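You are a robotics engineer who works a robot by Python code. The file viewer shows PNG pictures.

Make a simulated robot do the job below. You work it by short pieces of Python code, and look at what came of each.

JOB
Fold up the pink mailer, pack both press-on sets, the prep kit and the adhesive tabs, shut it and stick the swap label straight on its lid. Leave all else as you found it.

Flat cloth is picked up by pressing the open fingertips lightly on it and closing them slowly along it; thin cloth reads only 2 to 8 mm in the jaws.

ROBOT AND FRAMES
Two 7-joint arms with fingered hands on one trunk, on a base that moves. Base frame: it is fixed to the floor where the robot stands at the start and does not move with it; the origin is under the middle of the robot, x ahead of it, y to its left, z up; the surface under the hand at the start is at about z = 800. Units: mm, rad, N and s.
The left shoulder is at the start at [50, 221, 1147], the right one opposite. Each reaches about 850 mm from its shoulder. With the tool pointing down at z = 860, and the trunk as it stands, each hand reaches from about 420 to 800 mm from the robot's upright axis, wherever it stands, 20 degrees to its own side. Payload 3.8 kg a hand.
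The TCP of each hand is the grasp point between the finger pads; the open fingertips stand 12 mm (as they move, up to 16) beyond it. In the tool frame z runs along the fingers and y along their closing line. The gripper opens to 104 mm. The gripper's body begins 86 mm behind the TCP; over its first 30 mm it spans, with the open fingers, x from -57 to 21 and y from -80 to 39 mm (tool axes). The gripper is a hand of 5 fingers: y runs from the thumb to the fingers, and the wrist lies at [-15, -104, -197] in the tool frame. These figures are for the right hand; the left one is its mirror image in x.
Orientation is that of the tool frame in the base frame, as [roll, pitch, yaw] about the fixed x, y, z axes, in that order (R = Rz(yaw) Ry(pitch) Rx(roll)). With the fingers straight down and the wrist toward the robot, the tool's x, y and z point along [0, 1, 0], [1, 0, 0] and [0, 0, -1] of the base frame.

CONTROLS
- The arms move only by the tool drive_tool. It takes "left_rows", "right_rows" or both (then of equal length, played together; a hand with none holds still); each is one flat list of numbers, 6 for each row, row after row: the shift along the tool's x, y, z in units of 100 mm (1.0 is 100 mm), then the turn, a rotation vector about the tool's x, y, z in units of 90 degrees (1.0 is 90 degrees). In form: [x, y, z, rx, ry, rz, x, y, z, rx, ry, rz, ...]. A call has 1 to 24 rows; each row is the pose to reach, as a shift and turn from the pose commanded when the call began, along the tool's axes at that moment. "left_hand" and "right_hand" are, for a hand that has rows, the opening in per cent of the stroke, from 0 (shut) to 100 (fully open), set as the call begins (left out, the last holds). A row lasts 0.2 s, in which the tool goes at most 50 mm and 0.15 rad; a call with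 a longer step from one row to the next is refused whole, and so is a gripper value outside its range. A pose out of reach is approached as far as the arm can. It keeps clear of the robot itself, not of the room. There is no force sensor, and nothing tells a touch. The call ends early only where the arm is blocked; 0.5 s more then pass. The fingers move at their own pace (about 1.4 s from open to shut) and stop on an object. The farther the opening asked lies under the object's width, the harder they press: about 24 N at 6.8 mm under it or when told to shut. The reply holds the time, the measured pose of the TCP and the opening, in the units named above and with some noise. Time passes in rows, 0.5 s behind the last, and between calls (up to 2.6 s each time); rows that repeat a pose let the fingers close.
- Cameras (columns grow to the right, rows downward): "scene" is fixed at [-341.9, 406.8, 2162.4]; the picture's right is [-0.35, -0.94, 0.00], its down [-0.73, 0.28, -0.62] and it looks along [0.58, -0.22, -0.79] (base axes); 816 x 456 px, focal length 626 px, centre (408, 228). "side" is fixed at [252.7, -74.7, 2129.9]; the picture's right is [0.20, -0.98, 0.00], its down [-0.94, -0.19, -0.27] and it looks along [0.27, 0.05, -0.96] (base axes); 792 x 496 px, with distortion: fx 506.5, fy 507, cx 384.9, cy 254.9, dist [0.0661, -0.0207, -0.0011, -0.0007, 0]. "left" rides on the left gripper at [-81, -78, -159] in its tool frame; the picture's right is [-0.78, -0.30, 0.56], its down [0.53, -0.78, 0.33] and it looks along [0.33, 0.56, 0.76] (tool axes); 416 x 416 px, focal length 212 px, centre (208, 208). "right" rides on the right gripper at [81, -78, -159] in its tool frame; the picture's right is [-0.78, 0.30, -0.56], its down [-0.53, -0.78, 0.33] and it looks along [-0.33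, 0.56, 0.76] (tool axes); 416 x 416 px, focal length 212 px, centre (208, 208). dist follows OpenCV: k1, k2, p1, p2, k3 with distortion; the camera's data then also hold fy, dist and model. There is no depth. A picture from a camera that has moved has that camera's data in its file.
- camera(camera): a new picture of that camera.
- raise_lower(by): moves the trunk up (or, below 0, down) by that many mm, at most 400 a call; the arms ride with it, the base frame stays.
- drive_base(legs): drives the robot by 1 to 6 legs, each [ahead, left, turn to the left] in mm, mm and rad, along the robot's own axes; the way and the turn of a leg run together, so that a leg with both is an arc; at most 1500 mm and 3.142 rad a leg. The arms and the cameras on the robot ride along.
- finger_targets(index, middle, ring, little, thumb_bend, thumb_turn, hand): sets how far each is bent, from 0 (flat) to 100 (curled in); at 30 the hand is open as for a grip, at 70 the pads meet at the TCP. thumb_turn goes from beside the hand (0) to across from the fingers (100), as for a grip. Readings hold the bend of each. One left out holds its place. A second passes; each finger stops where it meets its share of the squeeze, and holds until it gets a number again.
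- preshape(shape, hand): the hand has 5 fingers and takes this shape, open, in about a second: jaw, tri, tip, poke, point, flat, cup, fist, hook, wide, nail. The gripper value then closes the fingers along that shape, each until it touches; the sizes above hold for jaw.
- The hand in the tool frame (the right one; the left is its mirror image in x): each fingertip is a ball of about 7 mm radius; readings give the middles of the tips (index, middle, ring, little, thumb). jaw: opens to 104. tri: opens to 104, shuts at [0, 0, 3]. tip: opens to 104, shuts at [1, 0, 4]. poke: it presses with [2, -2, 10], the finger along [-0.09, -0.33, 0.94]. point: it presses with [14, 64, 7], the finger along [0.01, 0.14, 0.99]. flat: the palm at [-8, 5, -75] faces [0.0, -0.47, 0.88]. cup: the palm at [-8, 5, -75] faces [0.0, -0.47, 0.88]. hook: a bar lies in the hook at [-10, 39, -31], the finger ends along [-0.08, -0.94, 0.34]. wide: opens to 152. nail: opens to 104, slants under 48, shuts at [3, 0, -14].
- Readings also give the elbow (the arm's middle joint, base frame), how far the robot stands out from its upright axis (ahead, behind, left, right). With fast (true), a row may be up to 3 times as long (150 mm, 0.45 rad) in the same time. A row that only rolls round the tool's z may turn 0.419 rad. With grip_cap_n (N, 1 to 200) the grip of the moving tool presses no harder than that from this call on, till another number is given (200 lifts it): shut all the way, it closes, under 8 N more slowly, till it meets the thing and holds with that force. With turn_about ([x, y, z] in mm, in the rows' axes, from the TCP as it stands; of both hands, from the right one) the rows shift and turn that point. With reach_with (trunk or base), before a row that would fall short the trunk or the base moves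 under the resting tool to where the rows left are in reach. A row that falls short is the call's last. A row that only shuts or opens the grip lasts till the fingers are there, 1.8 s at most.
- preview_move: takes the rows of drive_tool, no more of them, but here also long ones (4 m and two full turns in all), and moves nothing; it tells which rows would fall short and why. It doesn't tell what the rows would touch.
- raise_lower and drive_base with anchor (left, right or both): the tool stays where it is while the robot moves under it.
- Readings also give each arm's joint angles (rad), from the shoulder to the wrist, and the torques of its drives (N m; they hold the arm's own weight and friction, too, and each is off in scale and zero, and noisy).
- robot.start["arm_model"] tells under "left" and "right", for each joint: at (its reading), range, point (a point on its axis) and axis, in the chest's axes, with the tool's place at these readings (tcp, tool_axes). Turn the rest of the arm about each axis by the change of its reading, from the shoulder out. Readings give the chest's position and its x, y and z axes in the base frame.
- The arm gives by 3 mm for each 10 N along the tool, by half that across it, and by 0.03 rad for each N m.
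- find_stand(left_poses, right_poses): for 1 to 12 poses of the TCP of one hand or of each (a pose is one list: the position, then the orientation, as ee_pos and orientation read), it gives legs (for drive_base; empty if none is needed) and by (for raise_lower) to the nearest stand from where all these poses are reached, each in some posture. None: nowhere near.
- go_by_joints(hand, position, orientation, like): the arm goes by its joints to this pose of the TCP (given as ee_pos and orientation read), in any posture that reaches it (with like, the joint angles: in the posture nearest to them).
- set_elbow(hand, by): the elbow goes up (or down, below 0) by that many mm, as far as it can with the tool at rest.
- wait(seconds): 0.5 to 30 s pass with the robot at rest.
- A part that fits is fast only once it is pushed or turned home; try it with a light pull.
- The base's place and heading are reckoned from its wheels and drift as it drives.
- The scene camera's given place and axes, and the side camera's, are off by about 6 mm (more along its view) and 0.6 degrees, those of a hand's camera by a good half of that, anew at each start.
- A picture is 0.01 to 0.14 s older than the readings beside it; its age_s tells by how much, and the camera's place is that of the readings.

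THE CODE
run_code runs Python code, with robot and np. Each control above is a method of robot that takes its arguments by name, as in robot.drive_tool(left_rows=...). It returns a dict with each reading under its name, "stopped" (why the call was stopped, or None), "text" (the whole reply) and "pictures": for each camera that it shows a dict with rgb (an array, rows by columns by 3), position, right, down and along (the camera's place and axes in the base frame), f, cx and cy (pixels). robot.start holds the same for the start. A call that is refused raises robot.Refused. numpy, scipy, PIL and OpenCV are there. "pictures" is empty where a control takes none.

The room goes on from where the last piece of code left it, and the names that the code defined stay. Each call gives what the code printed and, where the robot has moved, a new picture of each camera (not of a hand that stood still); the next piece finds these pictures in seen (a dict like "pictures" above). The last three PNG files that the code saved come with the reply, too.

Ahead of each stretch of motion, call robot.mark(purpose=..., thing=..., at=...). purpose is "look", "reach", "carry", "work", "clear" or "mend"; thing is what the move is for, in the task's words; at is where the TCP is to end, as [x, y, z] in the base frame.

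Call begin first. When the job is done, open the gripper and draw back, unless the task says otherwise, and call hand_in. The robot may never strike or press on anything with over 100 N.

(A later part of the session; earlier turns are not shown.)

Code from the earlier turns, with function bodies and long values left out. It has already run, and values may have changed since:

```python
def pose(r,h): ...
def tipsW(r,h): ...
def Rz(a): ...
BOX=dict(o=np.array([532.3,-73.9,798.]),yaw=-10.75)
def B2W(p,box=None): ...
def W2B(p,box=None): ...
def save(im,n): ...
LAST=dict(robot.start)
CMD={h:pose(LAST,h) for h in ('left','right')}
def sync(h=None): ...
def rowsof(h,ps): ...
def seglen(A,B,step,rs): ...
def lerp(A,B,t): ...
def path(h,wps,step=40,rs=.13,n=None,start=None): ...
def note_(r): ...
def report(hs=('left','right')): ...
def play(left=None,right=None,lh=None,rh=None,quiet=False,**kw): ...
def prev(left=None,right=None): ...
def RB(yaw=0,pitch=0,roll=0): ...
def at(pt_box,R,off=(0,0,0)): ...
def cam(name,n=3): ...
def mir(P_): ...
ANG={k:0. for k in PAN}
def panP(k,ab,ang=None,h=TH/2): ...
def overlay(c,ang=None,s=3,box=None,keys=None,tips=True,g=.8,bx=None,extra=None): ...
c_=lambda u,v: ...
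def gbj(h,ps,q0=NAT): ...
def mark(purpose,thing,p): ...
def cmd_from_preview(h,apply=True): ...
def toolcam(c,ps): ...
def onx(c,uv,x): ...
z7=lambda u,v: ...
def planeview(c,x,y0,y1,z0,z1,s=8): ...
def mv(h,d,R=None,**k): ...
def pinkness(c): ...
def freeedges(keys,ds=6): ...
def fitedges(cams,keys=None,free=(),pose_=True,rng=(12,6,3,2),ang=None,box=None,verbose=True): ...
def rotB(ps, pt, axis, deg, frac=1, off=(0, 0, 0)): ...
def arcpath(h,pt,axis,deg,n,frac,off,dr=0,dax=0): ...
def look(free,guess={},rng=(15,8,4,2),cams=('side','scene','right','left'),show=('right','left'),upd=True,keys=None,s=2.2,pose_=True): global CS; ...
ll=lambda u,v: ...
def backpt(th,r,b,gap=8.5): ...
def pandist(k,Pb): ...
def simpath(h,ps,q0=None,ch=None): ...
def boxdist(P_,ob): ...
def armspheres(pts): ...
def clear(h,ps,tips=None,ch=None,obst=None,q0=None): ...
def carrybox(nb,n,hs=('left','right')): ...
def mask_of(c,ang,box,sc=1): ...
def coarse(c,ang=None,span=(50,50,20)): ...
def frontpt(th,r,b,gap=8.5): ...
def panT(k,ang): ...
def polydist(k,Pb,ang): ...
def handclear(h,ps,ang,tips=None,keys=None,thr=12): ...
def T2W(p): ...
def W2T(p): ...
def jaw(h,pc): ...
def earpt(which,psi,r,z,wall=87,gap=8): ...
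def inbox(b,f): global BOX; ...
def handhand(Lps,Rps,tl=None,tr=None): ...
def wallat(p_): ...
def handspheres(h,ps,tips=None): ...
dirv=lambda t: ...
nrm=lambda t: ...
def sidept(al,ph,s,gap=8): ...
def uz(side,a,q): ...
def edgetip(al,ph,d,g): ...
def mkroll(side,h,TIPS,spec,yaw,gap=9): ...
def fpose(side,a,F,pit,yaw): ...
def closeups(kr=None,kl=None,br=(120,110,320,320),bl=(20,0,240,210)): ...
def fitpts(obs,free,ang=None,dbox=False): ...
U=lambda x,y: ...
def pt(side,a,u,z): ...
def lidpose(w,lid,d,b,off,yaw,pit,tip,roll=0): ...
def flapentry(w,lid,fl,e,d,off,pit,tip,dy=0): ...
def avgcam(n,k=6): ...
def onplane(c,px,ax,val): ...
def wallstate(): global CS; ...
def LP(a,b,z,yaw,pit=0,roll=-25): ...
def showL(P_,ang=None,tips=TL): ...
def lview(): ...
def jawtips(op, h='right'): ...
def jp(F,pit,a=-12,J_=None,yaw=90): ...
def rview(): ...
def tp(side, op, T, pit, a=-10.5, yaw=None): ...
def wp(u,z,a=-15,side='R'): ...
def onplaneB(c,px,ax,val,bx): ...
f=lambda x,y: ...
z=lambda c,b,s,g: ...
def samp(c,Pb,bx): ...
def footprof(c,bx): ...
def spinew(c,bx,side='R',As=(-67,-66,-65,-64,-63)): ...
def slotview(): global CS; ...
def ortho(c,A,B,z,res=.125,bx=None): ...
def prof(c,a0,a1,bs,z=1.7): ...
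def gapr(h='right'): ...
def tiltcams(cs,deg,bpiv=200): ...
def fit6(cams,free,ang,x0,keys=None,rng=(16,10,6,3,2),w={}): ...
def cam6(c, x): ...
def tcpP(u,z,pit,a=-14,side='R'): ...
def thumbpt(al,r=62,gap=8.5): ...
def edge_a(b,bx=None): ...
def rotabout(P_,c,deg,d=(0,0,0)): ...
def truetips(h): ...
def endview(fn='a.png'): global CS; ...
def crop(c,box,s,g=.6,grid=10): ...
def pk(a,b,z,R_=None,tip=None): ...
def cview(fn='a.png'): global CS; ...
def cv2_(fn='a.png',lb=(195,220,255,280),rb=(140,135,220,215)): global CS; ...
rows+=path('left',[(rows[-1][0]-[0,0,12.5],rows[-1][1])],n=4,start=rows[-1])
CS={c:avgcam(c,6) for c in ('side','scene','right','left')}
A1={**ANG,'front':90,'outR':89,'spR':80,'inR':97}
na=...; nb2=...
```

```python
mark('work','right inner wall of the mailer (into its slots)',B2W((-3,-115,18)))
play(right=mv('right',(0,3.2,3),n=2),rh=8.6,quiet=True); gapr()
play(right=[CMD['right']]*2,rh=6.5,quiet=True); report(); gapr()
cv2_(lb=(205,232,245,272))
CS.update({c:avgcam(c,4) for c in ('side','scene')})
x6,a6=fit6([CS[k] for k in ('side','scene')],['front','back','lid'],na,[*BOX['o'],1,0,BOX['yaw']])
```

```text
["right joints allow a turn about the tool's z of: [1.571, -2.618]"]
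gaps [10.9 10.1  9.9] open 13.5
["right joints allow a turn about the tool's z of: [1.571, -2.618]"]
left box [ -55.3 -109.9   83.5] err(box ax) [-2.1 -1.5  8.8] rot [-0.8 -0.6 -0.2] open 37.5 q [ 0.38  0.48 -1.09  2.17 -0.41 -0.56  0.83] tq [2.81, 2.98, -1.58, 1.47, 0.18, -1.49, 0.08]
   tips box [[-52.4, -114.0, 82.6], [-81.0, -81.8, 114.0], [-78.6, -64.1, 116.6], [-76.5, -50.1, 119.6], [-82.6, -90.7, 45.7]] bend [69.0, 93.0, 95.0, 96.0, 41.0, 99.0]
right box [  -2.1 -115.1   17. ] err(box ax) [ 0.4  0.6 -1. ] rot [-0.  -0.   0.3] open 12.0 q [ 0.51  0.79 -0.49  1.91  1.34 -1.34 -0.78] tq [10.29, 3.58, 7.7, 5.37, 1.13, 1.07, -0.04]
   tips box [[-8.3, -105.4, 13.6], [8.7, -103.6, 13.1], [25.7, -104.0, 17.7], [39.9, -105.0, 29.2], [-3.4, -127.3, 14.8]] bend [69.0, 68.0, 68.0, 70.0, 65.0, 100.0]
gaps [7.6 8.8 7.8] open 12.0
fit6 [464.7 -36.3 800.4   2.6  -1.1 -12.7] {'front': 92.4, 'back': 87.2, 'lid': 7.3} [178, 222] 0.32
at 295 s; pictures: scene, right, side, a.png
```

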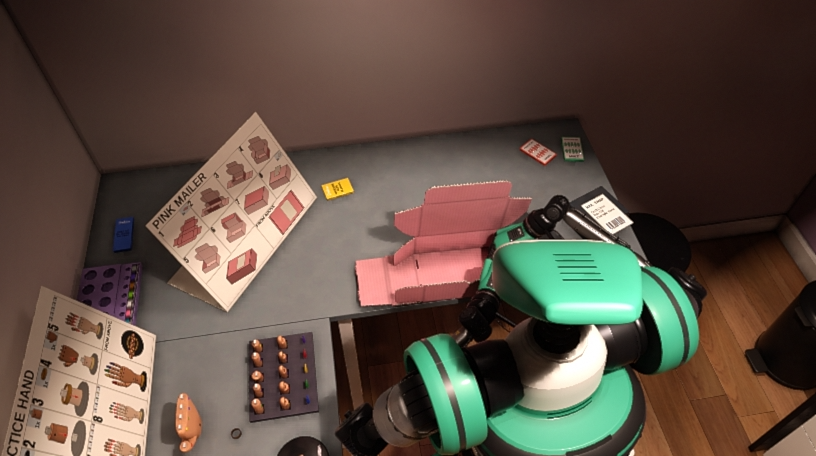

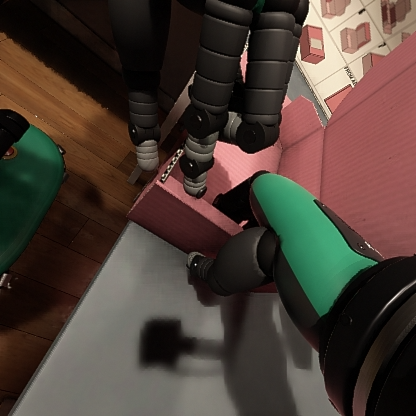

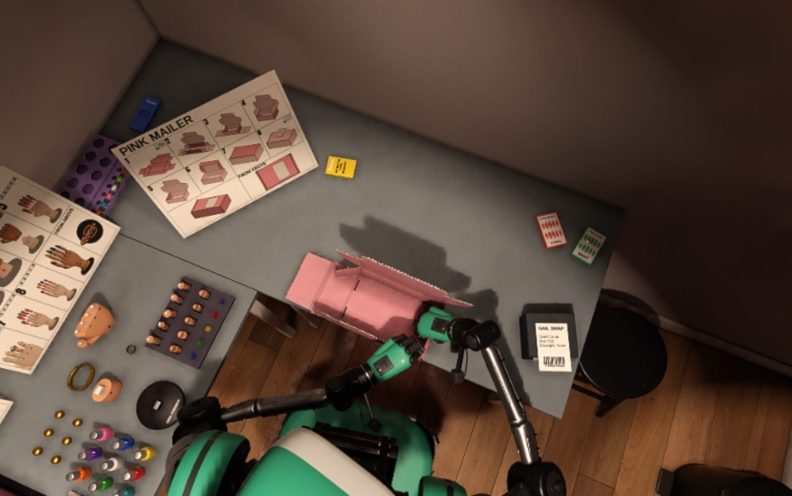

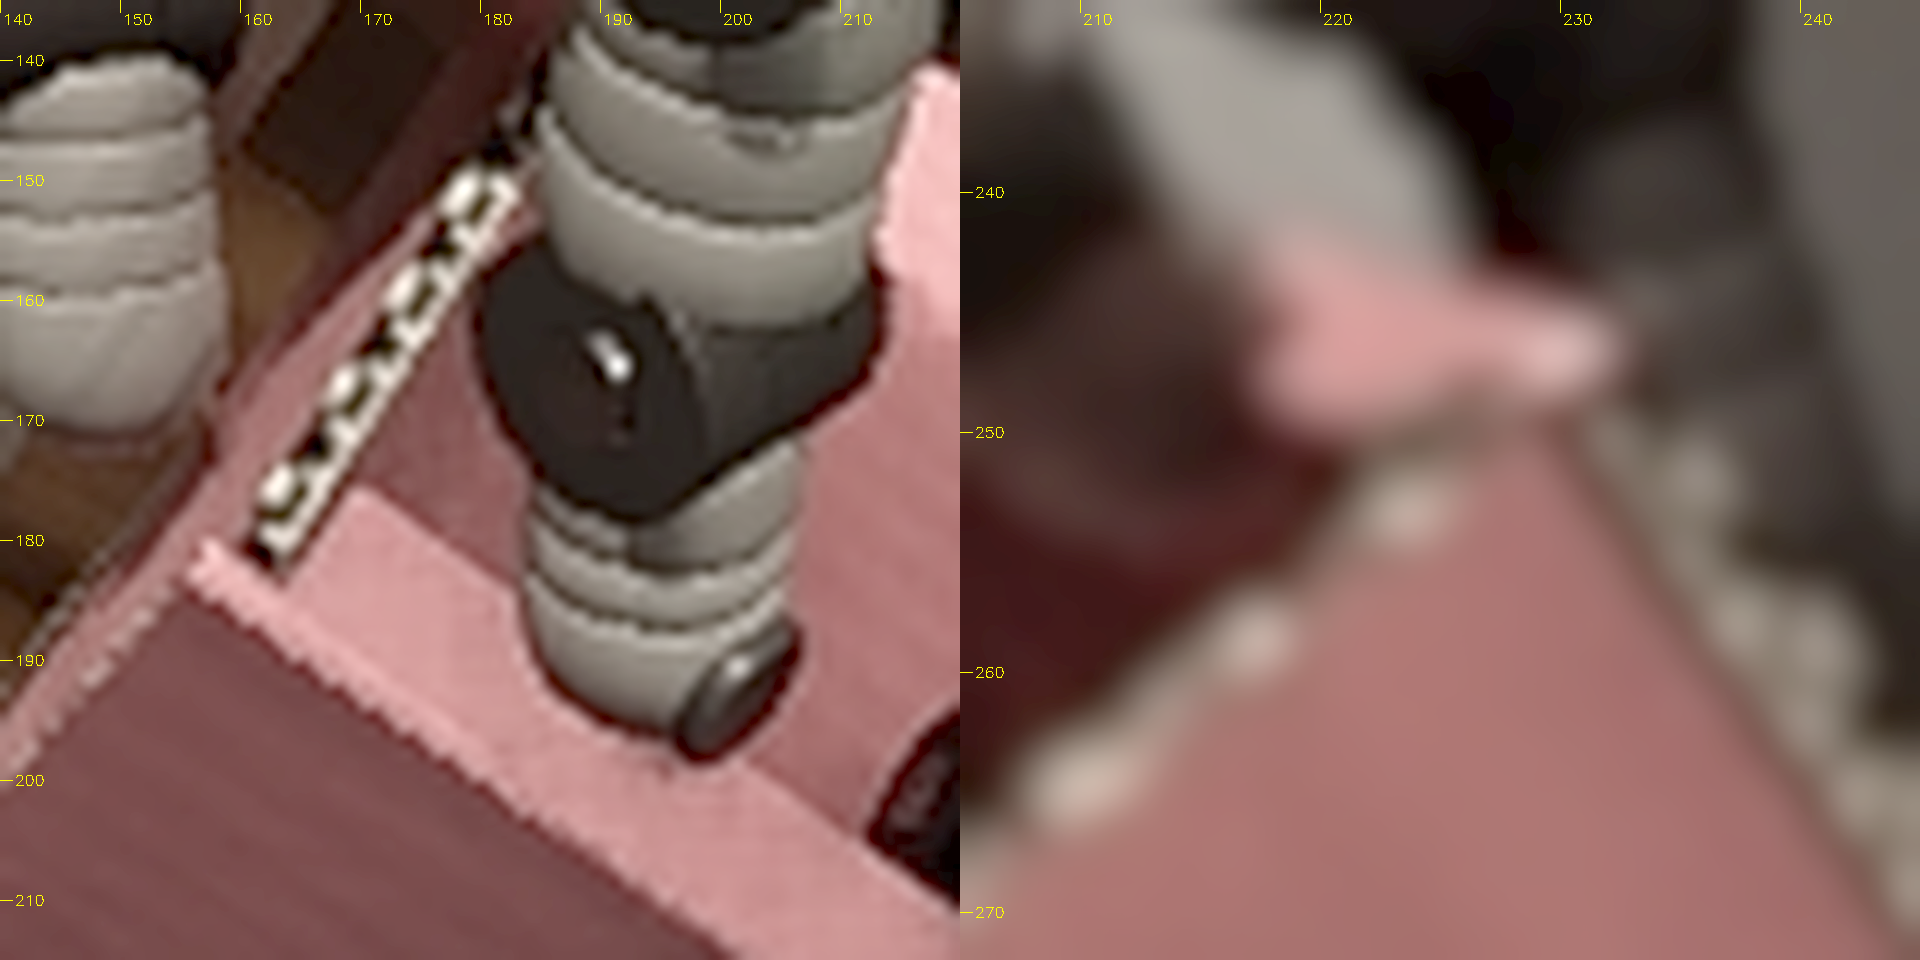

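```python
ims=[]
for v in (4.4,2.2):
    play(right=[CMD['right']]*2,rh=v,quiet=True); gapr(); print(W2B(tipsW(LAST,'left'))[0].round(1),W2B(tipsW(LAST,'right')).round(1).tolist())
    ims.append(crop(avgcam('left',6),(205,232,245,272),24))
save(np.hstack(ims),'a.png')
```

```text
["right joints allow a turn about the tool's z of: [1.571, -2.618]"]
gaps [5.4 6.4 6.7] open 8.9
[ -51.6 -114.7   81.2] [[-7.8, -106.7, 14.4], [9.3, -105.0, 15.3], [26.4, -104.1, 18.5], [40.5, -105.2, 30.0], [-0.4, -126.2, 16.2]]
["right joints allow a turn about the tool's z of: [1.571, -2.618]"]
gaps [4.7 4.5 5.1] open 5.4
[ -51.6 -114.7   81.1] [[-8.2, -106.2, 14.0], [8.7, -105.8, 15.3], [24.5, -104.6, 18.2], [39.4, -106.0, 29.8], [-1.0, -125.1, 16.6]]
at 296 s; pictures: scene, right, side, a.png
```

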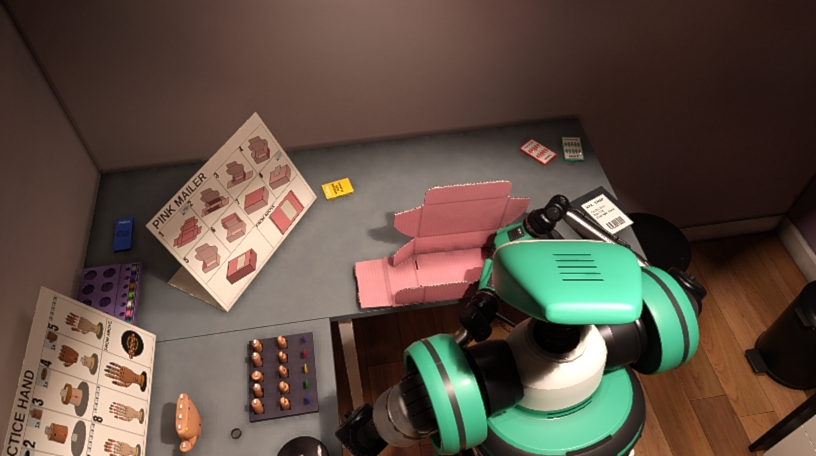

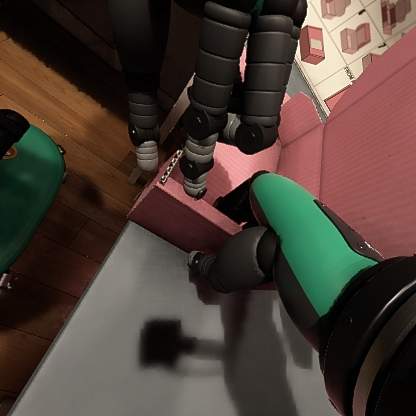

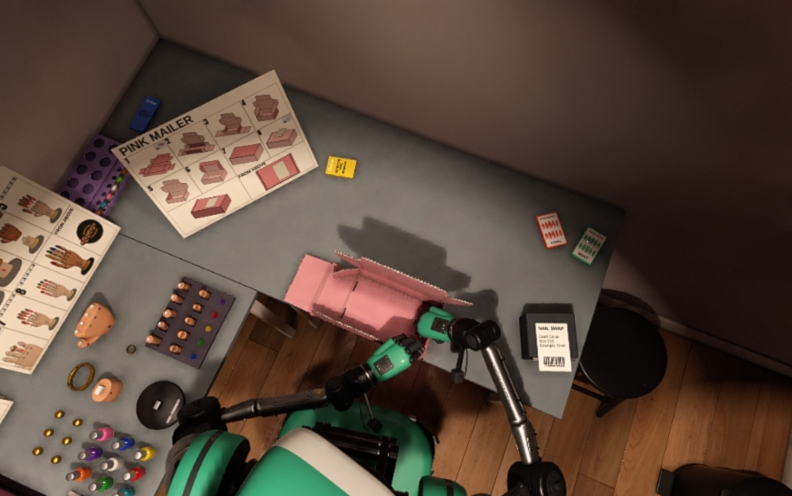

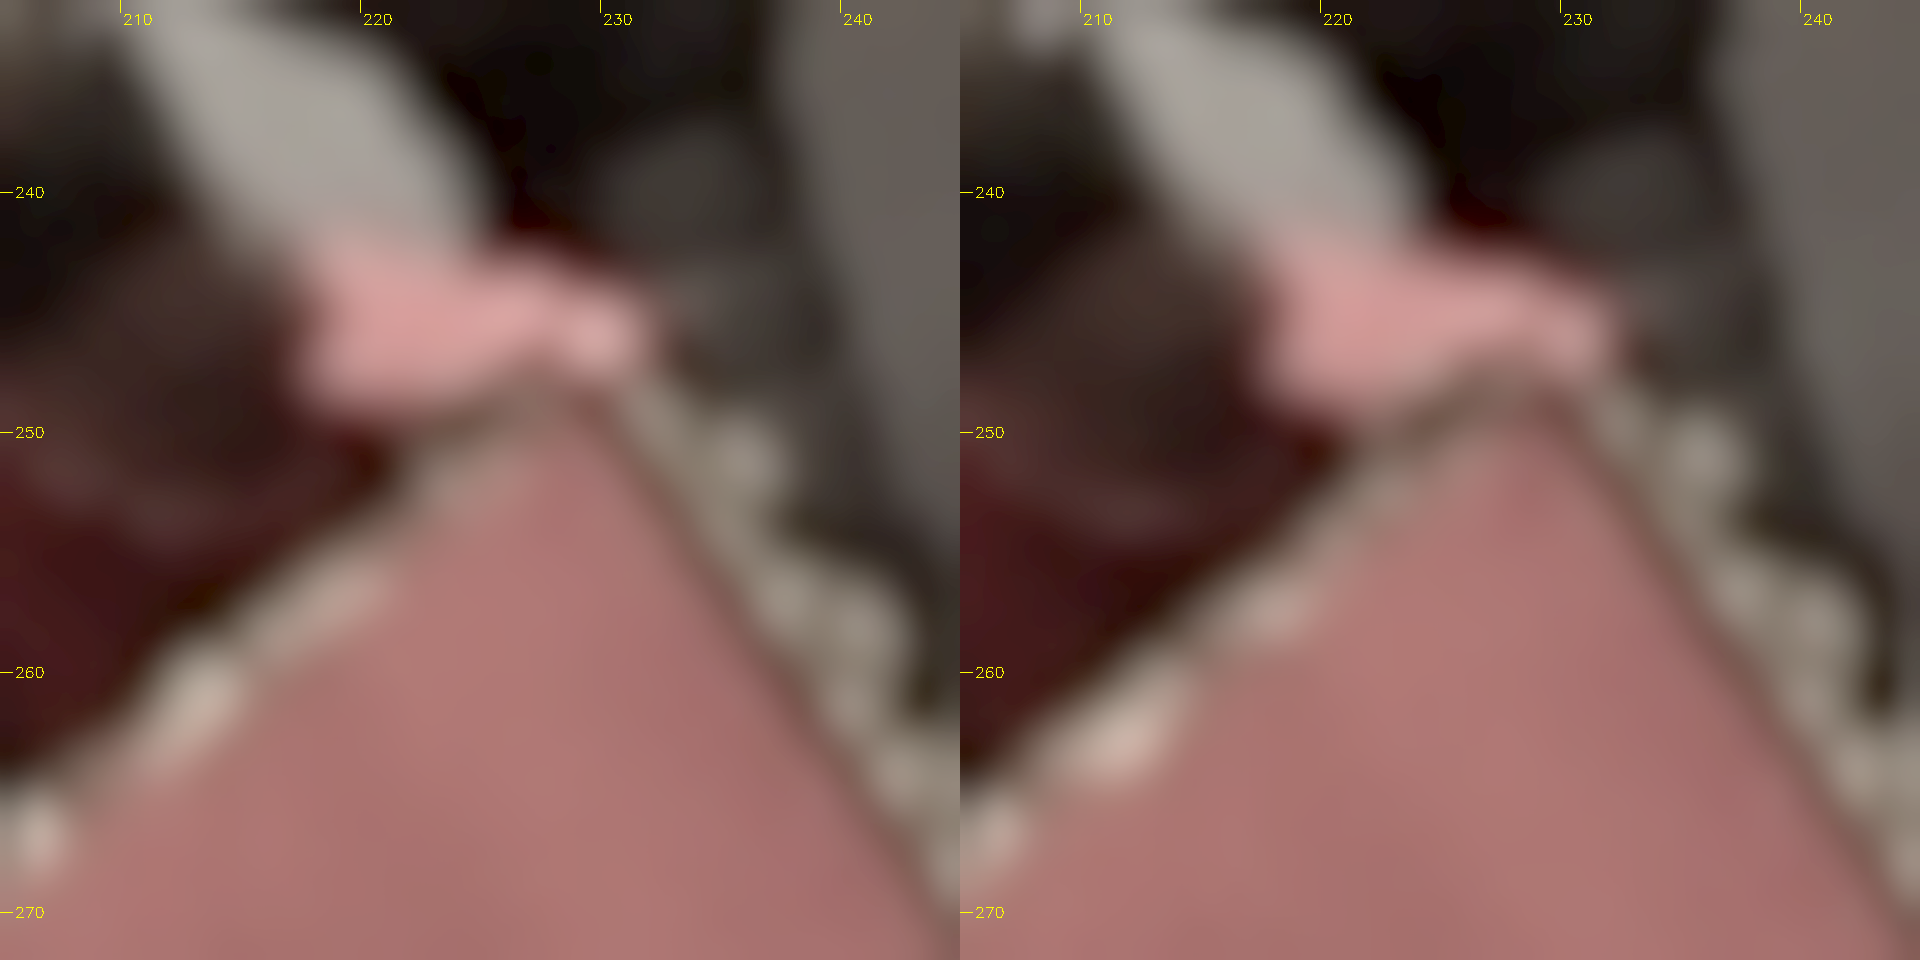

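```python
play(right=mv('right',(0,3,6),n=3),rh=20,quiet=True); report(); gapr()
def v3():
    global CS
    CS={c:avgcam(c,6) for c in ('right','left','side')}
    save(np.hstack([crop(CS['right'],(140,150,220,230),8),crop(CS['left'],(205,232,245,272),16),crop(CS['side'],(400,320,445,365),640/45,g=.45)]),'a.png')
v3()
```

```text
["right joints allow a turn about the tool's z of: [1.745, -2.618]"]
left box [ -54.6 -109.8   81.9] err(box ax) [-1.4 -1.3  7.2] rot [-0.7 -0.5 -0.2] open 38.2 q [ 0.38  0.48 -1.09  2.17 -0.41 -0.55  0.83] tq [2.94, 2.49, -1.41, 1.78, 0.22, -1.32, 0.08]
   tips box [[-51.7, -113.8, 81.0], [-80.2, -81.7, 112.5], [-77.8, -64.0, 115.1], [-75.7, -49.9, 118.1], [-82.1, -90.5, 44.2]] bend [69.0, 93.0, 95.0, 96.0, 41.0, 99.0]
right box [  -1.8 -111.7   23.1] err(box ax) [ 0.6  1.  -0.9] rot [ 0.  -0.1  0.2] open 30.1 q [ 0.53  0.78 -0.49  1.92  1.33 -1.35 -0.76] tq [9.91, 3.93, 6.92, 4.16, 0.61, 0.44, -0.12]
   tips box [[-8.7, -90.0, 19.3], [8.5, -89.2, 18.8], [23.4, -88.8, 23.4], [39.3, -85.4, 35.3], [-0.6, -134.7, 19.8]] bend [58.0, 59.0, 59.0, 58.0, 59.0, 100.0]
gaps [30.6 30.8 30.7] open 30.1
at 298 s; pictures: scene, right, side, a.png
```

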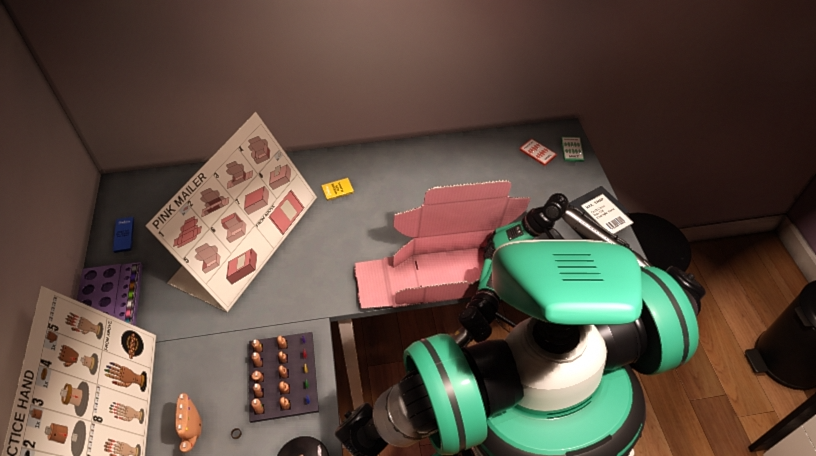

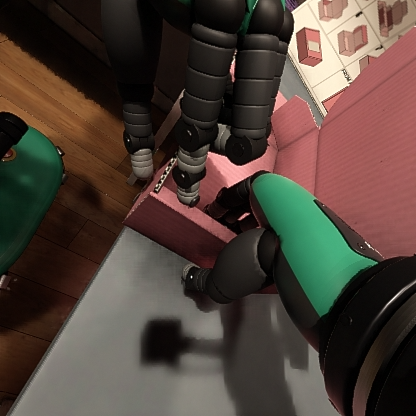

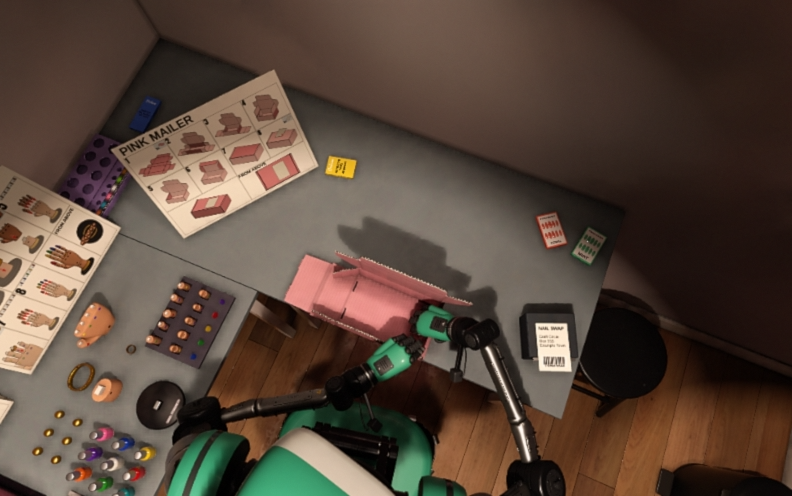

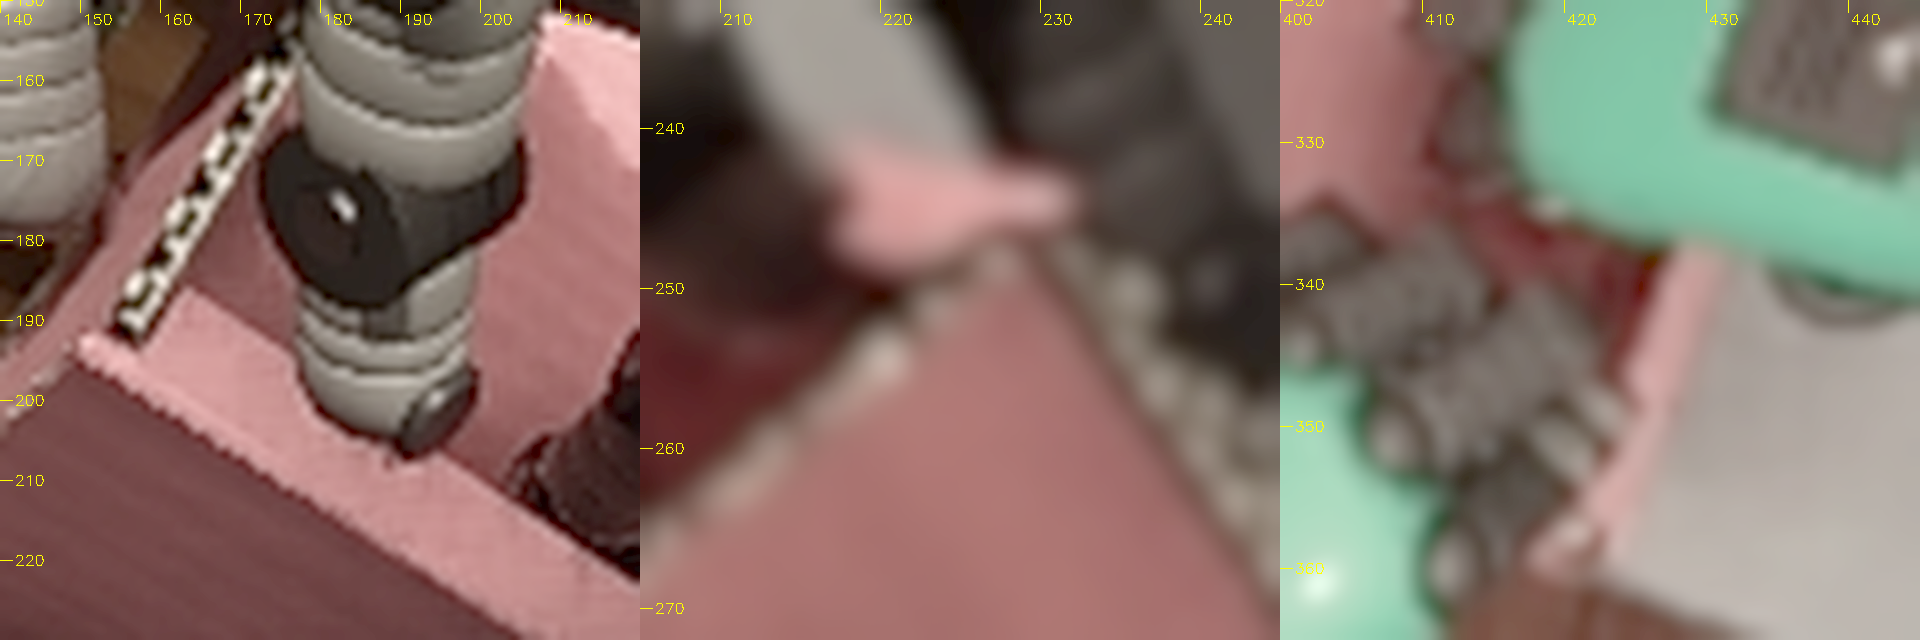

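```python
ims=[];ims2=[]
for k,d in enumerate([(0,0,2.0),(0,0,1.7),(0,0,1.5)]):
    play(left=mv('left',d,n=1),quiet=True); p,R=pose(LAST,'left'); print(k,W2B(tipsW(LAST,'left'))[0].round(1),'err',((p-CMD['left'][0])@Rz(BOX['yaw'])).round(1),LAST['left_joint torques'])
    ims.append(crop(avgcam('left',6),(205,232,245,272),16)); ims2.append(crop(avgcam('side',6),(400,320,445,365),640/45,g=.45)[:640,:640])
save(np.vstack([np.hstack(ims),np.hstack(ims2)]),'a.png')
```

```text
["left joints allow a turn about the tool's z of: [2.793, -0.698]"]
0 [ -52.2 -113.2   81.9] err [-1.8 -0.7  6.1] [3.57, 2.51, -0.48, 3.21, 0.16, -1.17, 0.09]
["left joints allow a turn about the tool's z of: [2.793, -0.698]"]
1 [ -52.5 -112.5   82.3] err [-1.4 -0.4  4.8] [4.77, 1.52, -0.48, 2.81, 0.14, -1.1, 0.07]
["left joints allow a turn about the tool's z of: [2.793, -0.698]"]
2 [ -52.8 -112.7   81.8] err [-0.5 -1.1  3.8] [4.51, 0.85, -0.46, 4.14, 0.07, -0.67, 0.21]
at 300 s; pictures: scene, side, a.png
```

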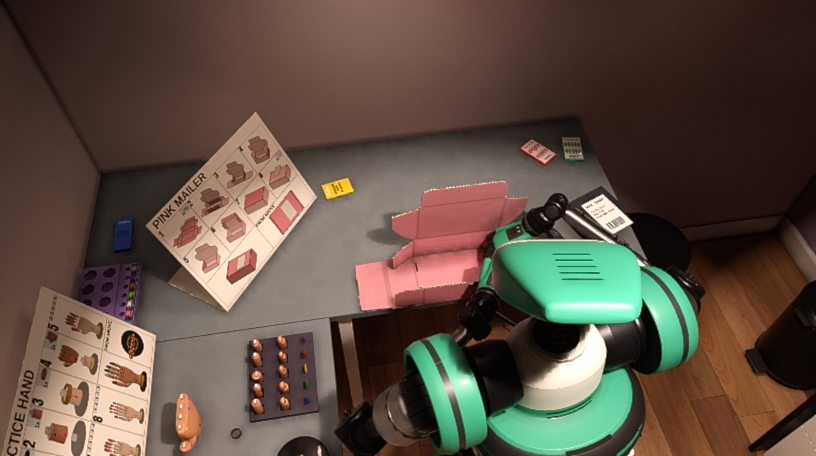

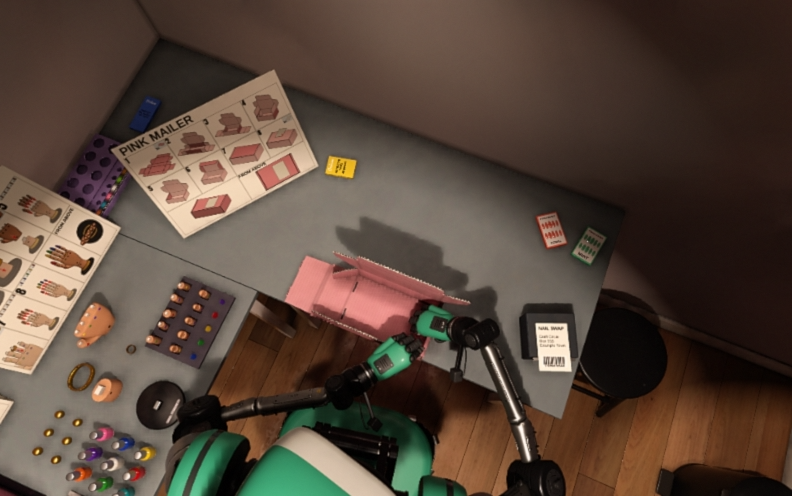

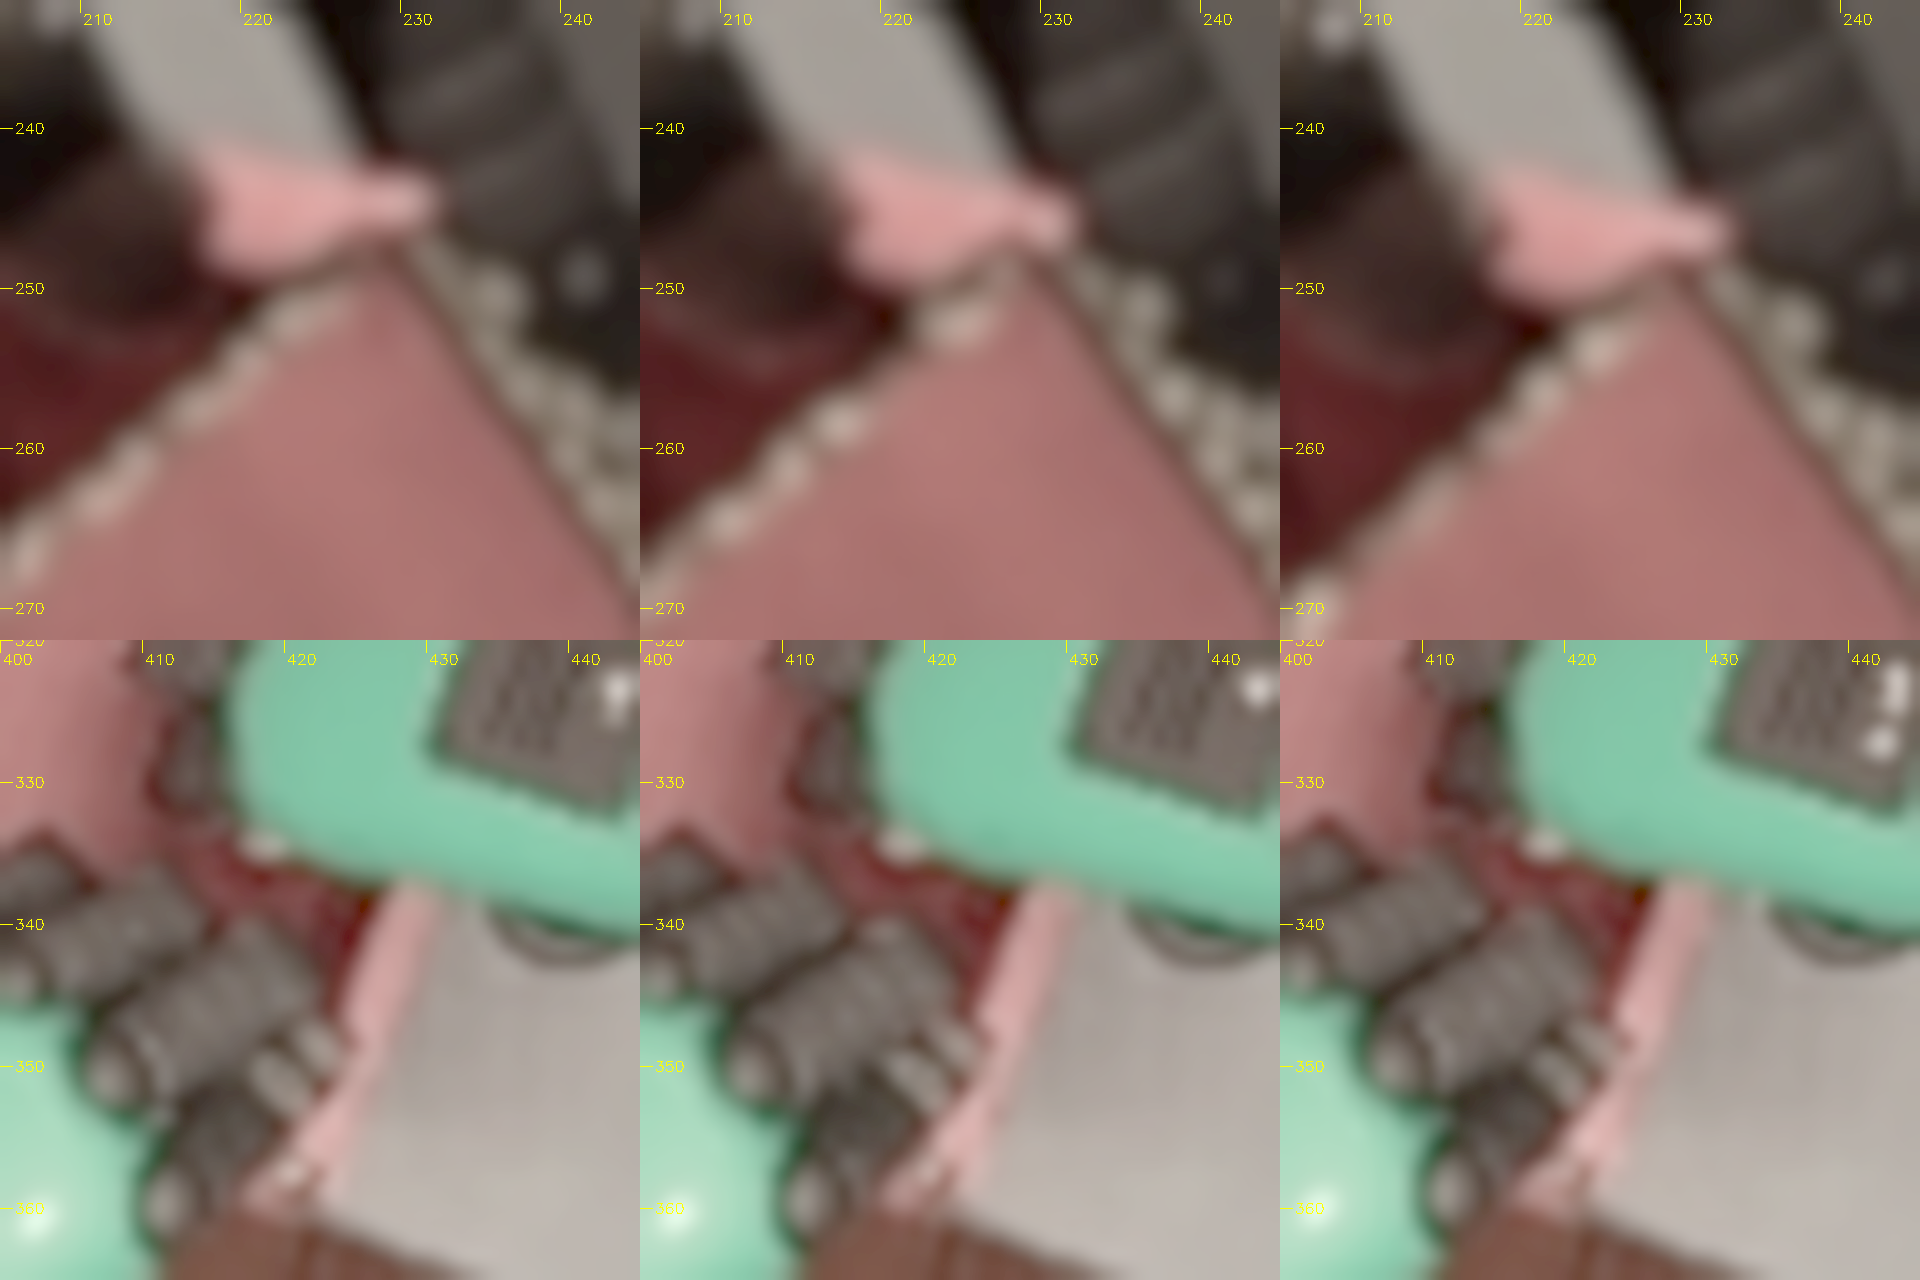

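```python
ims=[];ims2=[]
for k,d in enumerate([(0,0,1.5),(0,0,1.5),(0,0,2)]):
    play(left=mv('left',d,n=1),quiet=True); p,R=pose(LAST,'left'); print(k,W2B(tipsW(LAST,'left'))[0].round(1),'err',((p-CMD['left'][0])@Rz(BOX['yaw'])).round(1),LAST['left_joint torques'])
    ims.append(crop(avgcam('left',6),(205,232,245,272),16)); ims2.append(crop(avgcam('side',6),(400,320,445,365),640/45,g=.45)[:640,:640])
save(np.vstack([np.hstack(ims),np.hstack(ims2)]),'a.png')
```

```text
["left joints allow a turn about the tool's z of: [2.793, -0.698]"]
0 [ -51.  -110.8   83.4] err [ 1.2 -0.1  3.5] [5.77, 0.11, 0.29, 5.43, -0.09, -0.05, 0.25]
["left joints allow a turn about the tool's z of: [2.793, -0.698]"]
1 [ -51.1 -110.3   83.6] err [1.1 0.4 2.2] [5.25, 0.02, 0.57, 5.93, -0.2, 0.16, 0.19]
["left joints allow a turn about the tool's z of: [2.793, -0.698]"]
2 [ -52.6 -110.    82.8] err [-0.3  0.7 -0.6] [5.84, -0.78, 1.09, 7.22, -0.19, 0.45, 0.27]
at 301 s; pictures: scene, side, a.png
```

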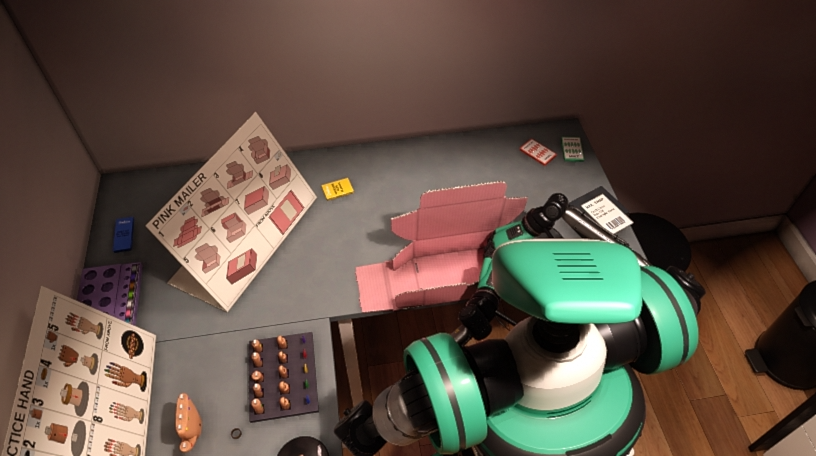

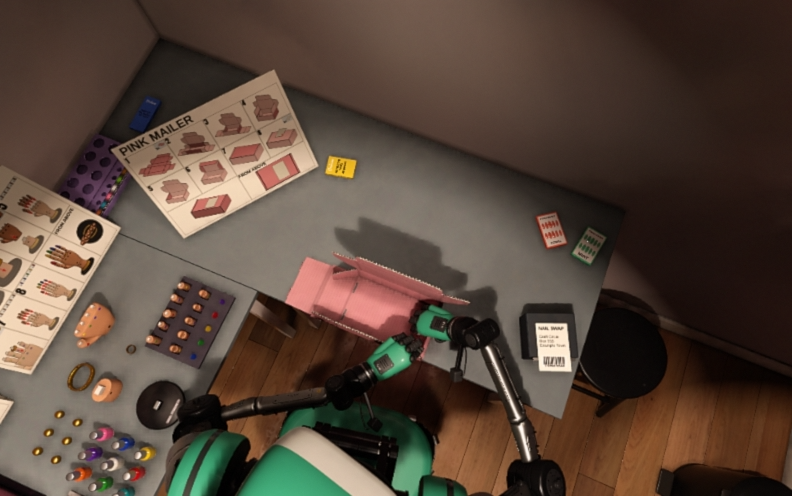

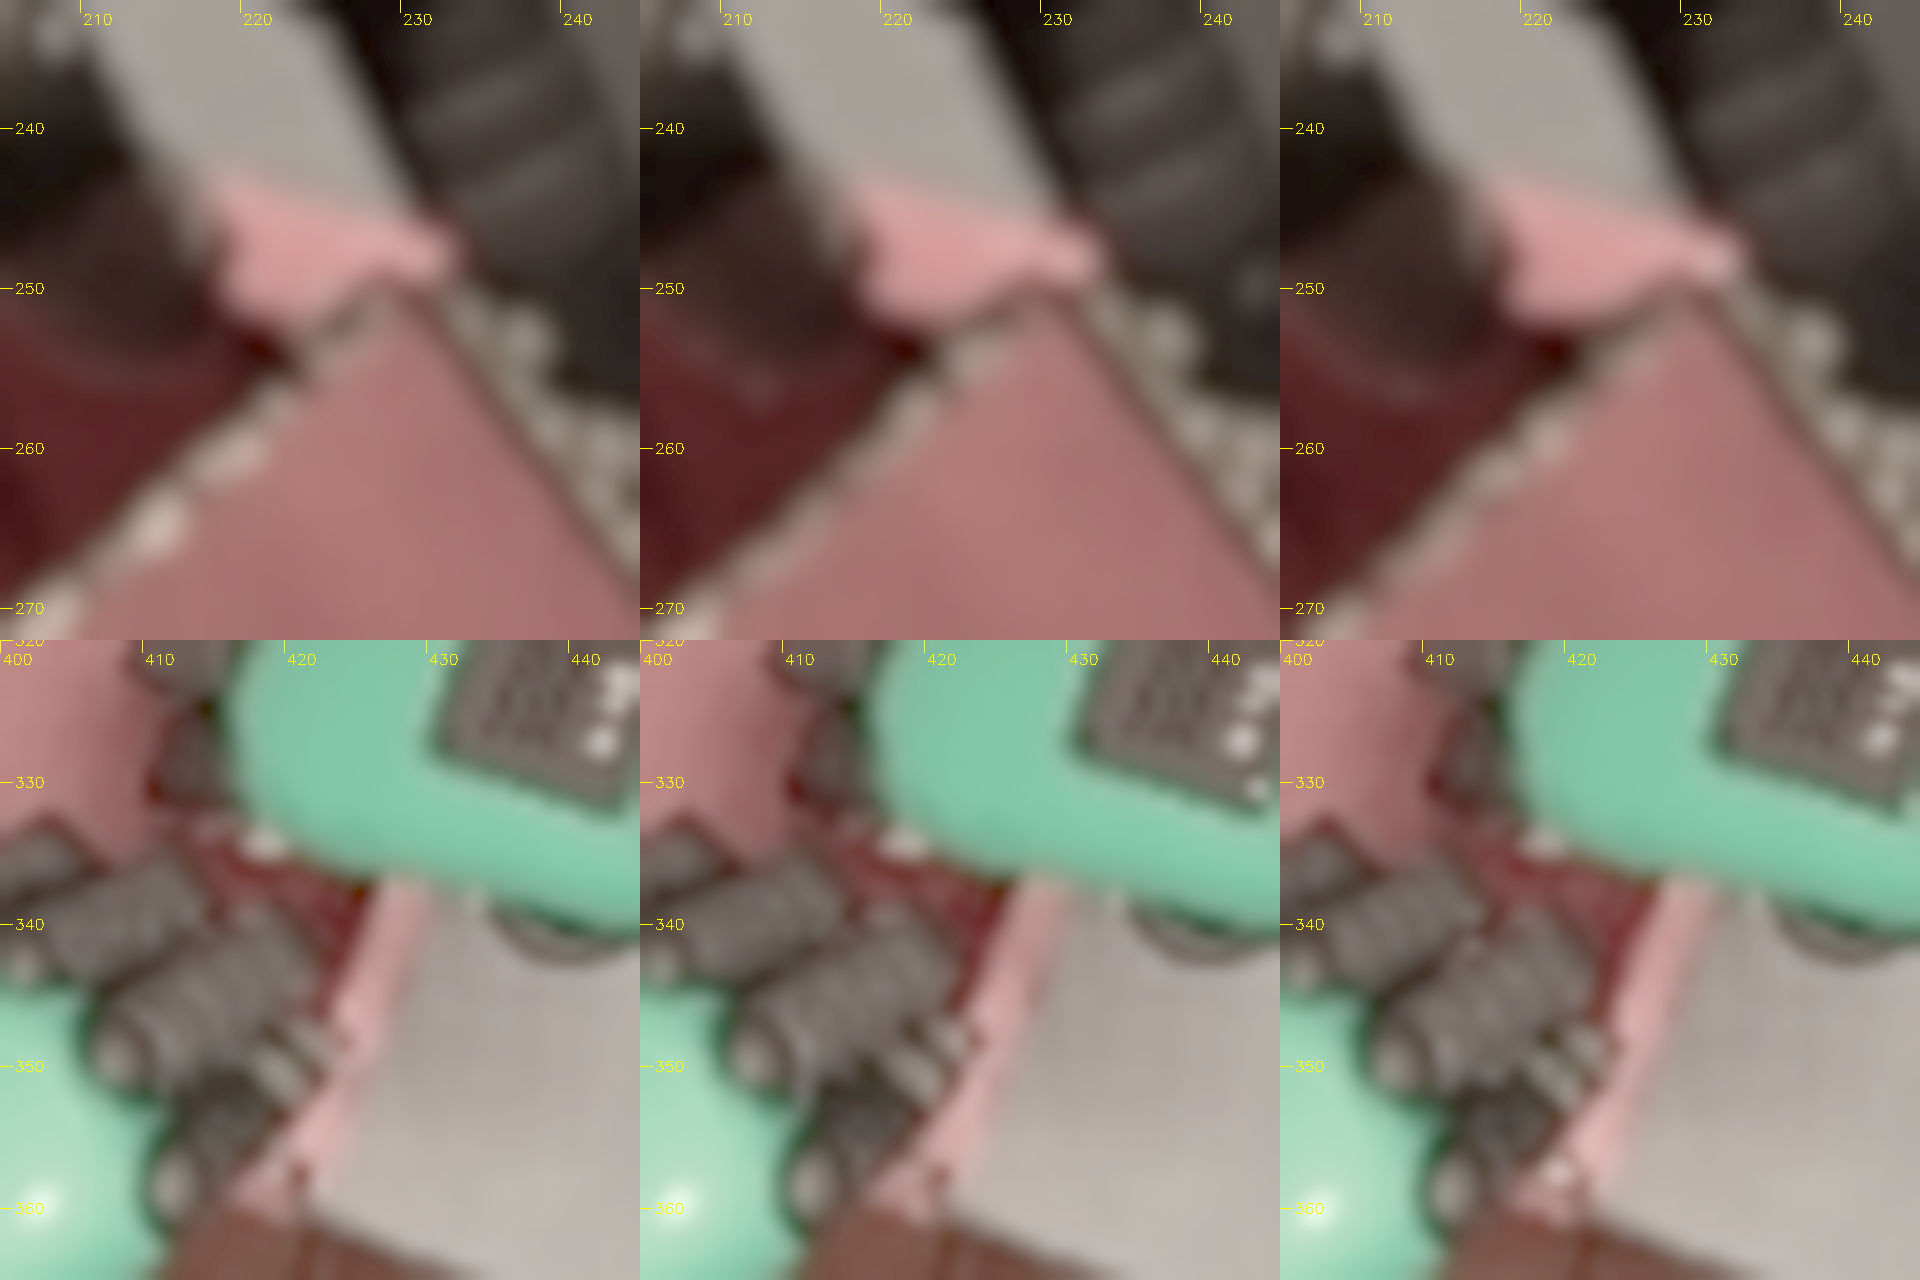

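```python
mark('clear','right wall of the mailer',B2W((-68,-105,100)))
ims=[];ims2=[]
for k,d in enumerate([(-1,0,5),(-9,2,5)]):
    play(left=mv('left',d,n=3),quiet=True); p,R=pose(LAST,'left'); print(k,W2B(tipsW(LAST,'left'))[0].round(1),'err',((p-CMD['left'][0])@Rz(BOX['yaw'])).round(1),LAST['left_joint torques'])
    ims.append(crop(avgcam('left',6),(205,232,255,282),12.8)); ims2.append(crop(avgcam('side',6),(400,320,445,365),640/45,g=.45)[:640,:640])
save(np.vstack([np.hstack(ims),np.hstack(ims2)]),'a.png')
```

```text
["left joints allow a turn about the tool's z of: [2.793, -0.698]"]
0 [ -56.3 -110.9   87.5] err [ 0.3 -0.1  1.1] [6.78, -0.99, 1.63, 8.11, -0.51, 0.5, 0.29]
["left joints allow a turn about the tool's z of: [2.793, -0.873]"]
1 [ -64.5 -108.2   91.5] err [1.1 0.6 0.1] [6.19, -0.51, 1.93, 7.36, -0.63, 0.69, 0.32]
at 303 s; pictures: scene, left, side, a.png
```

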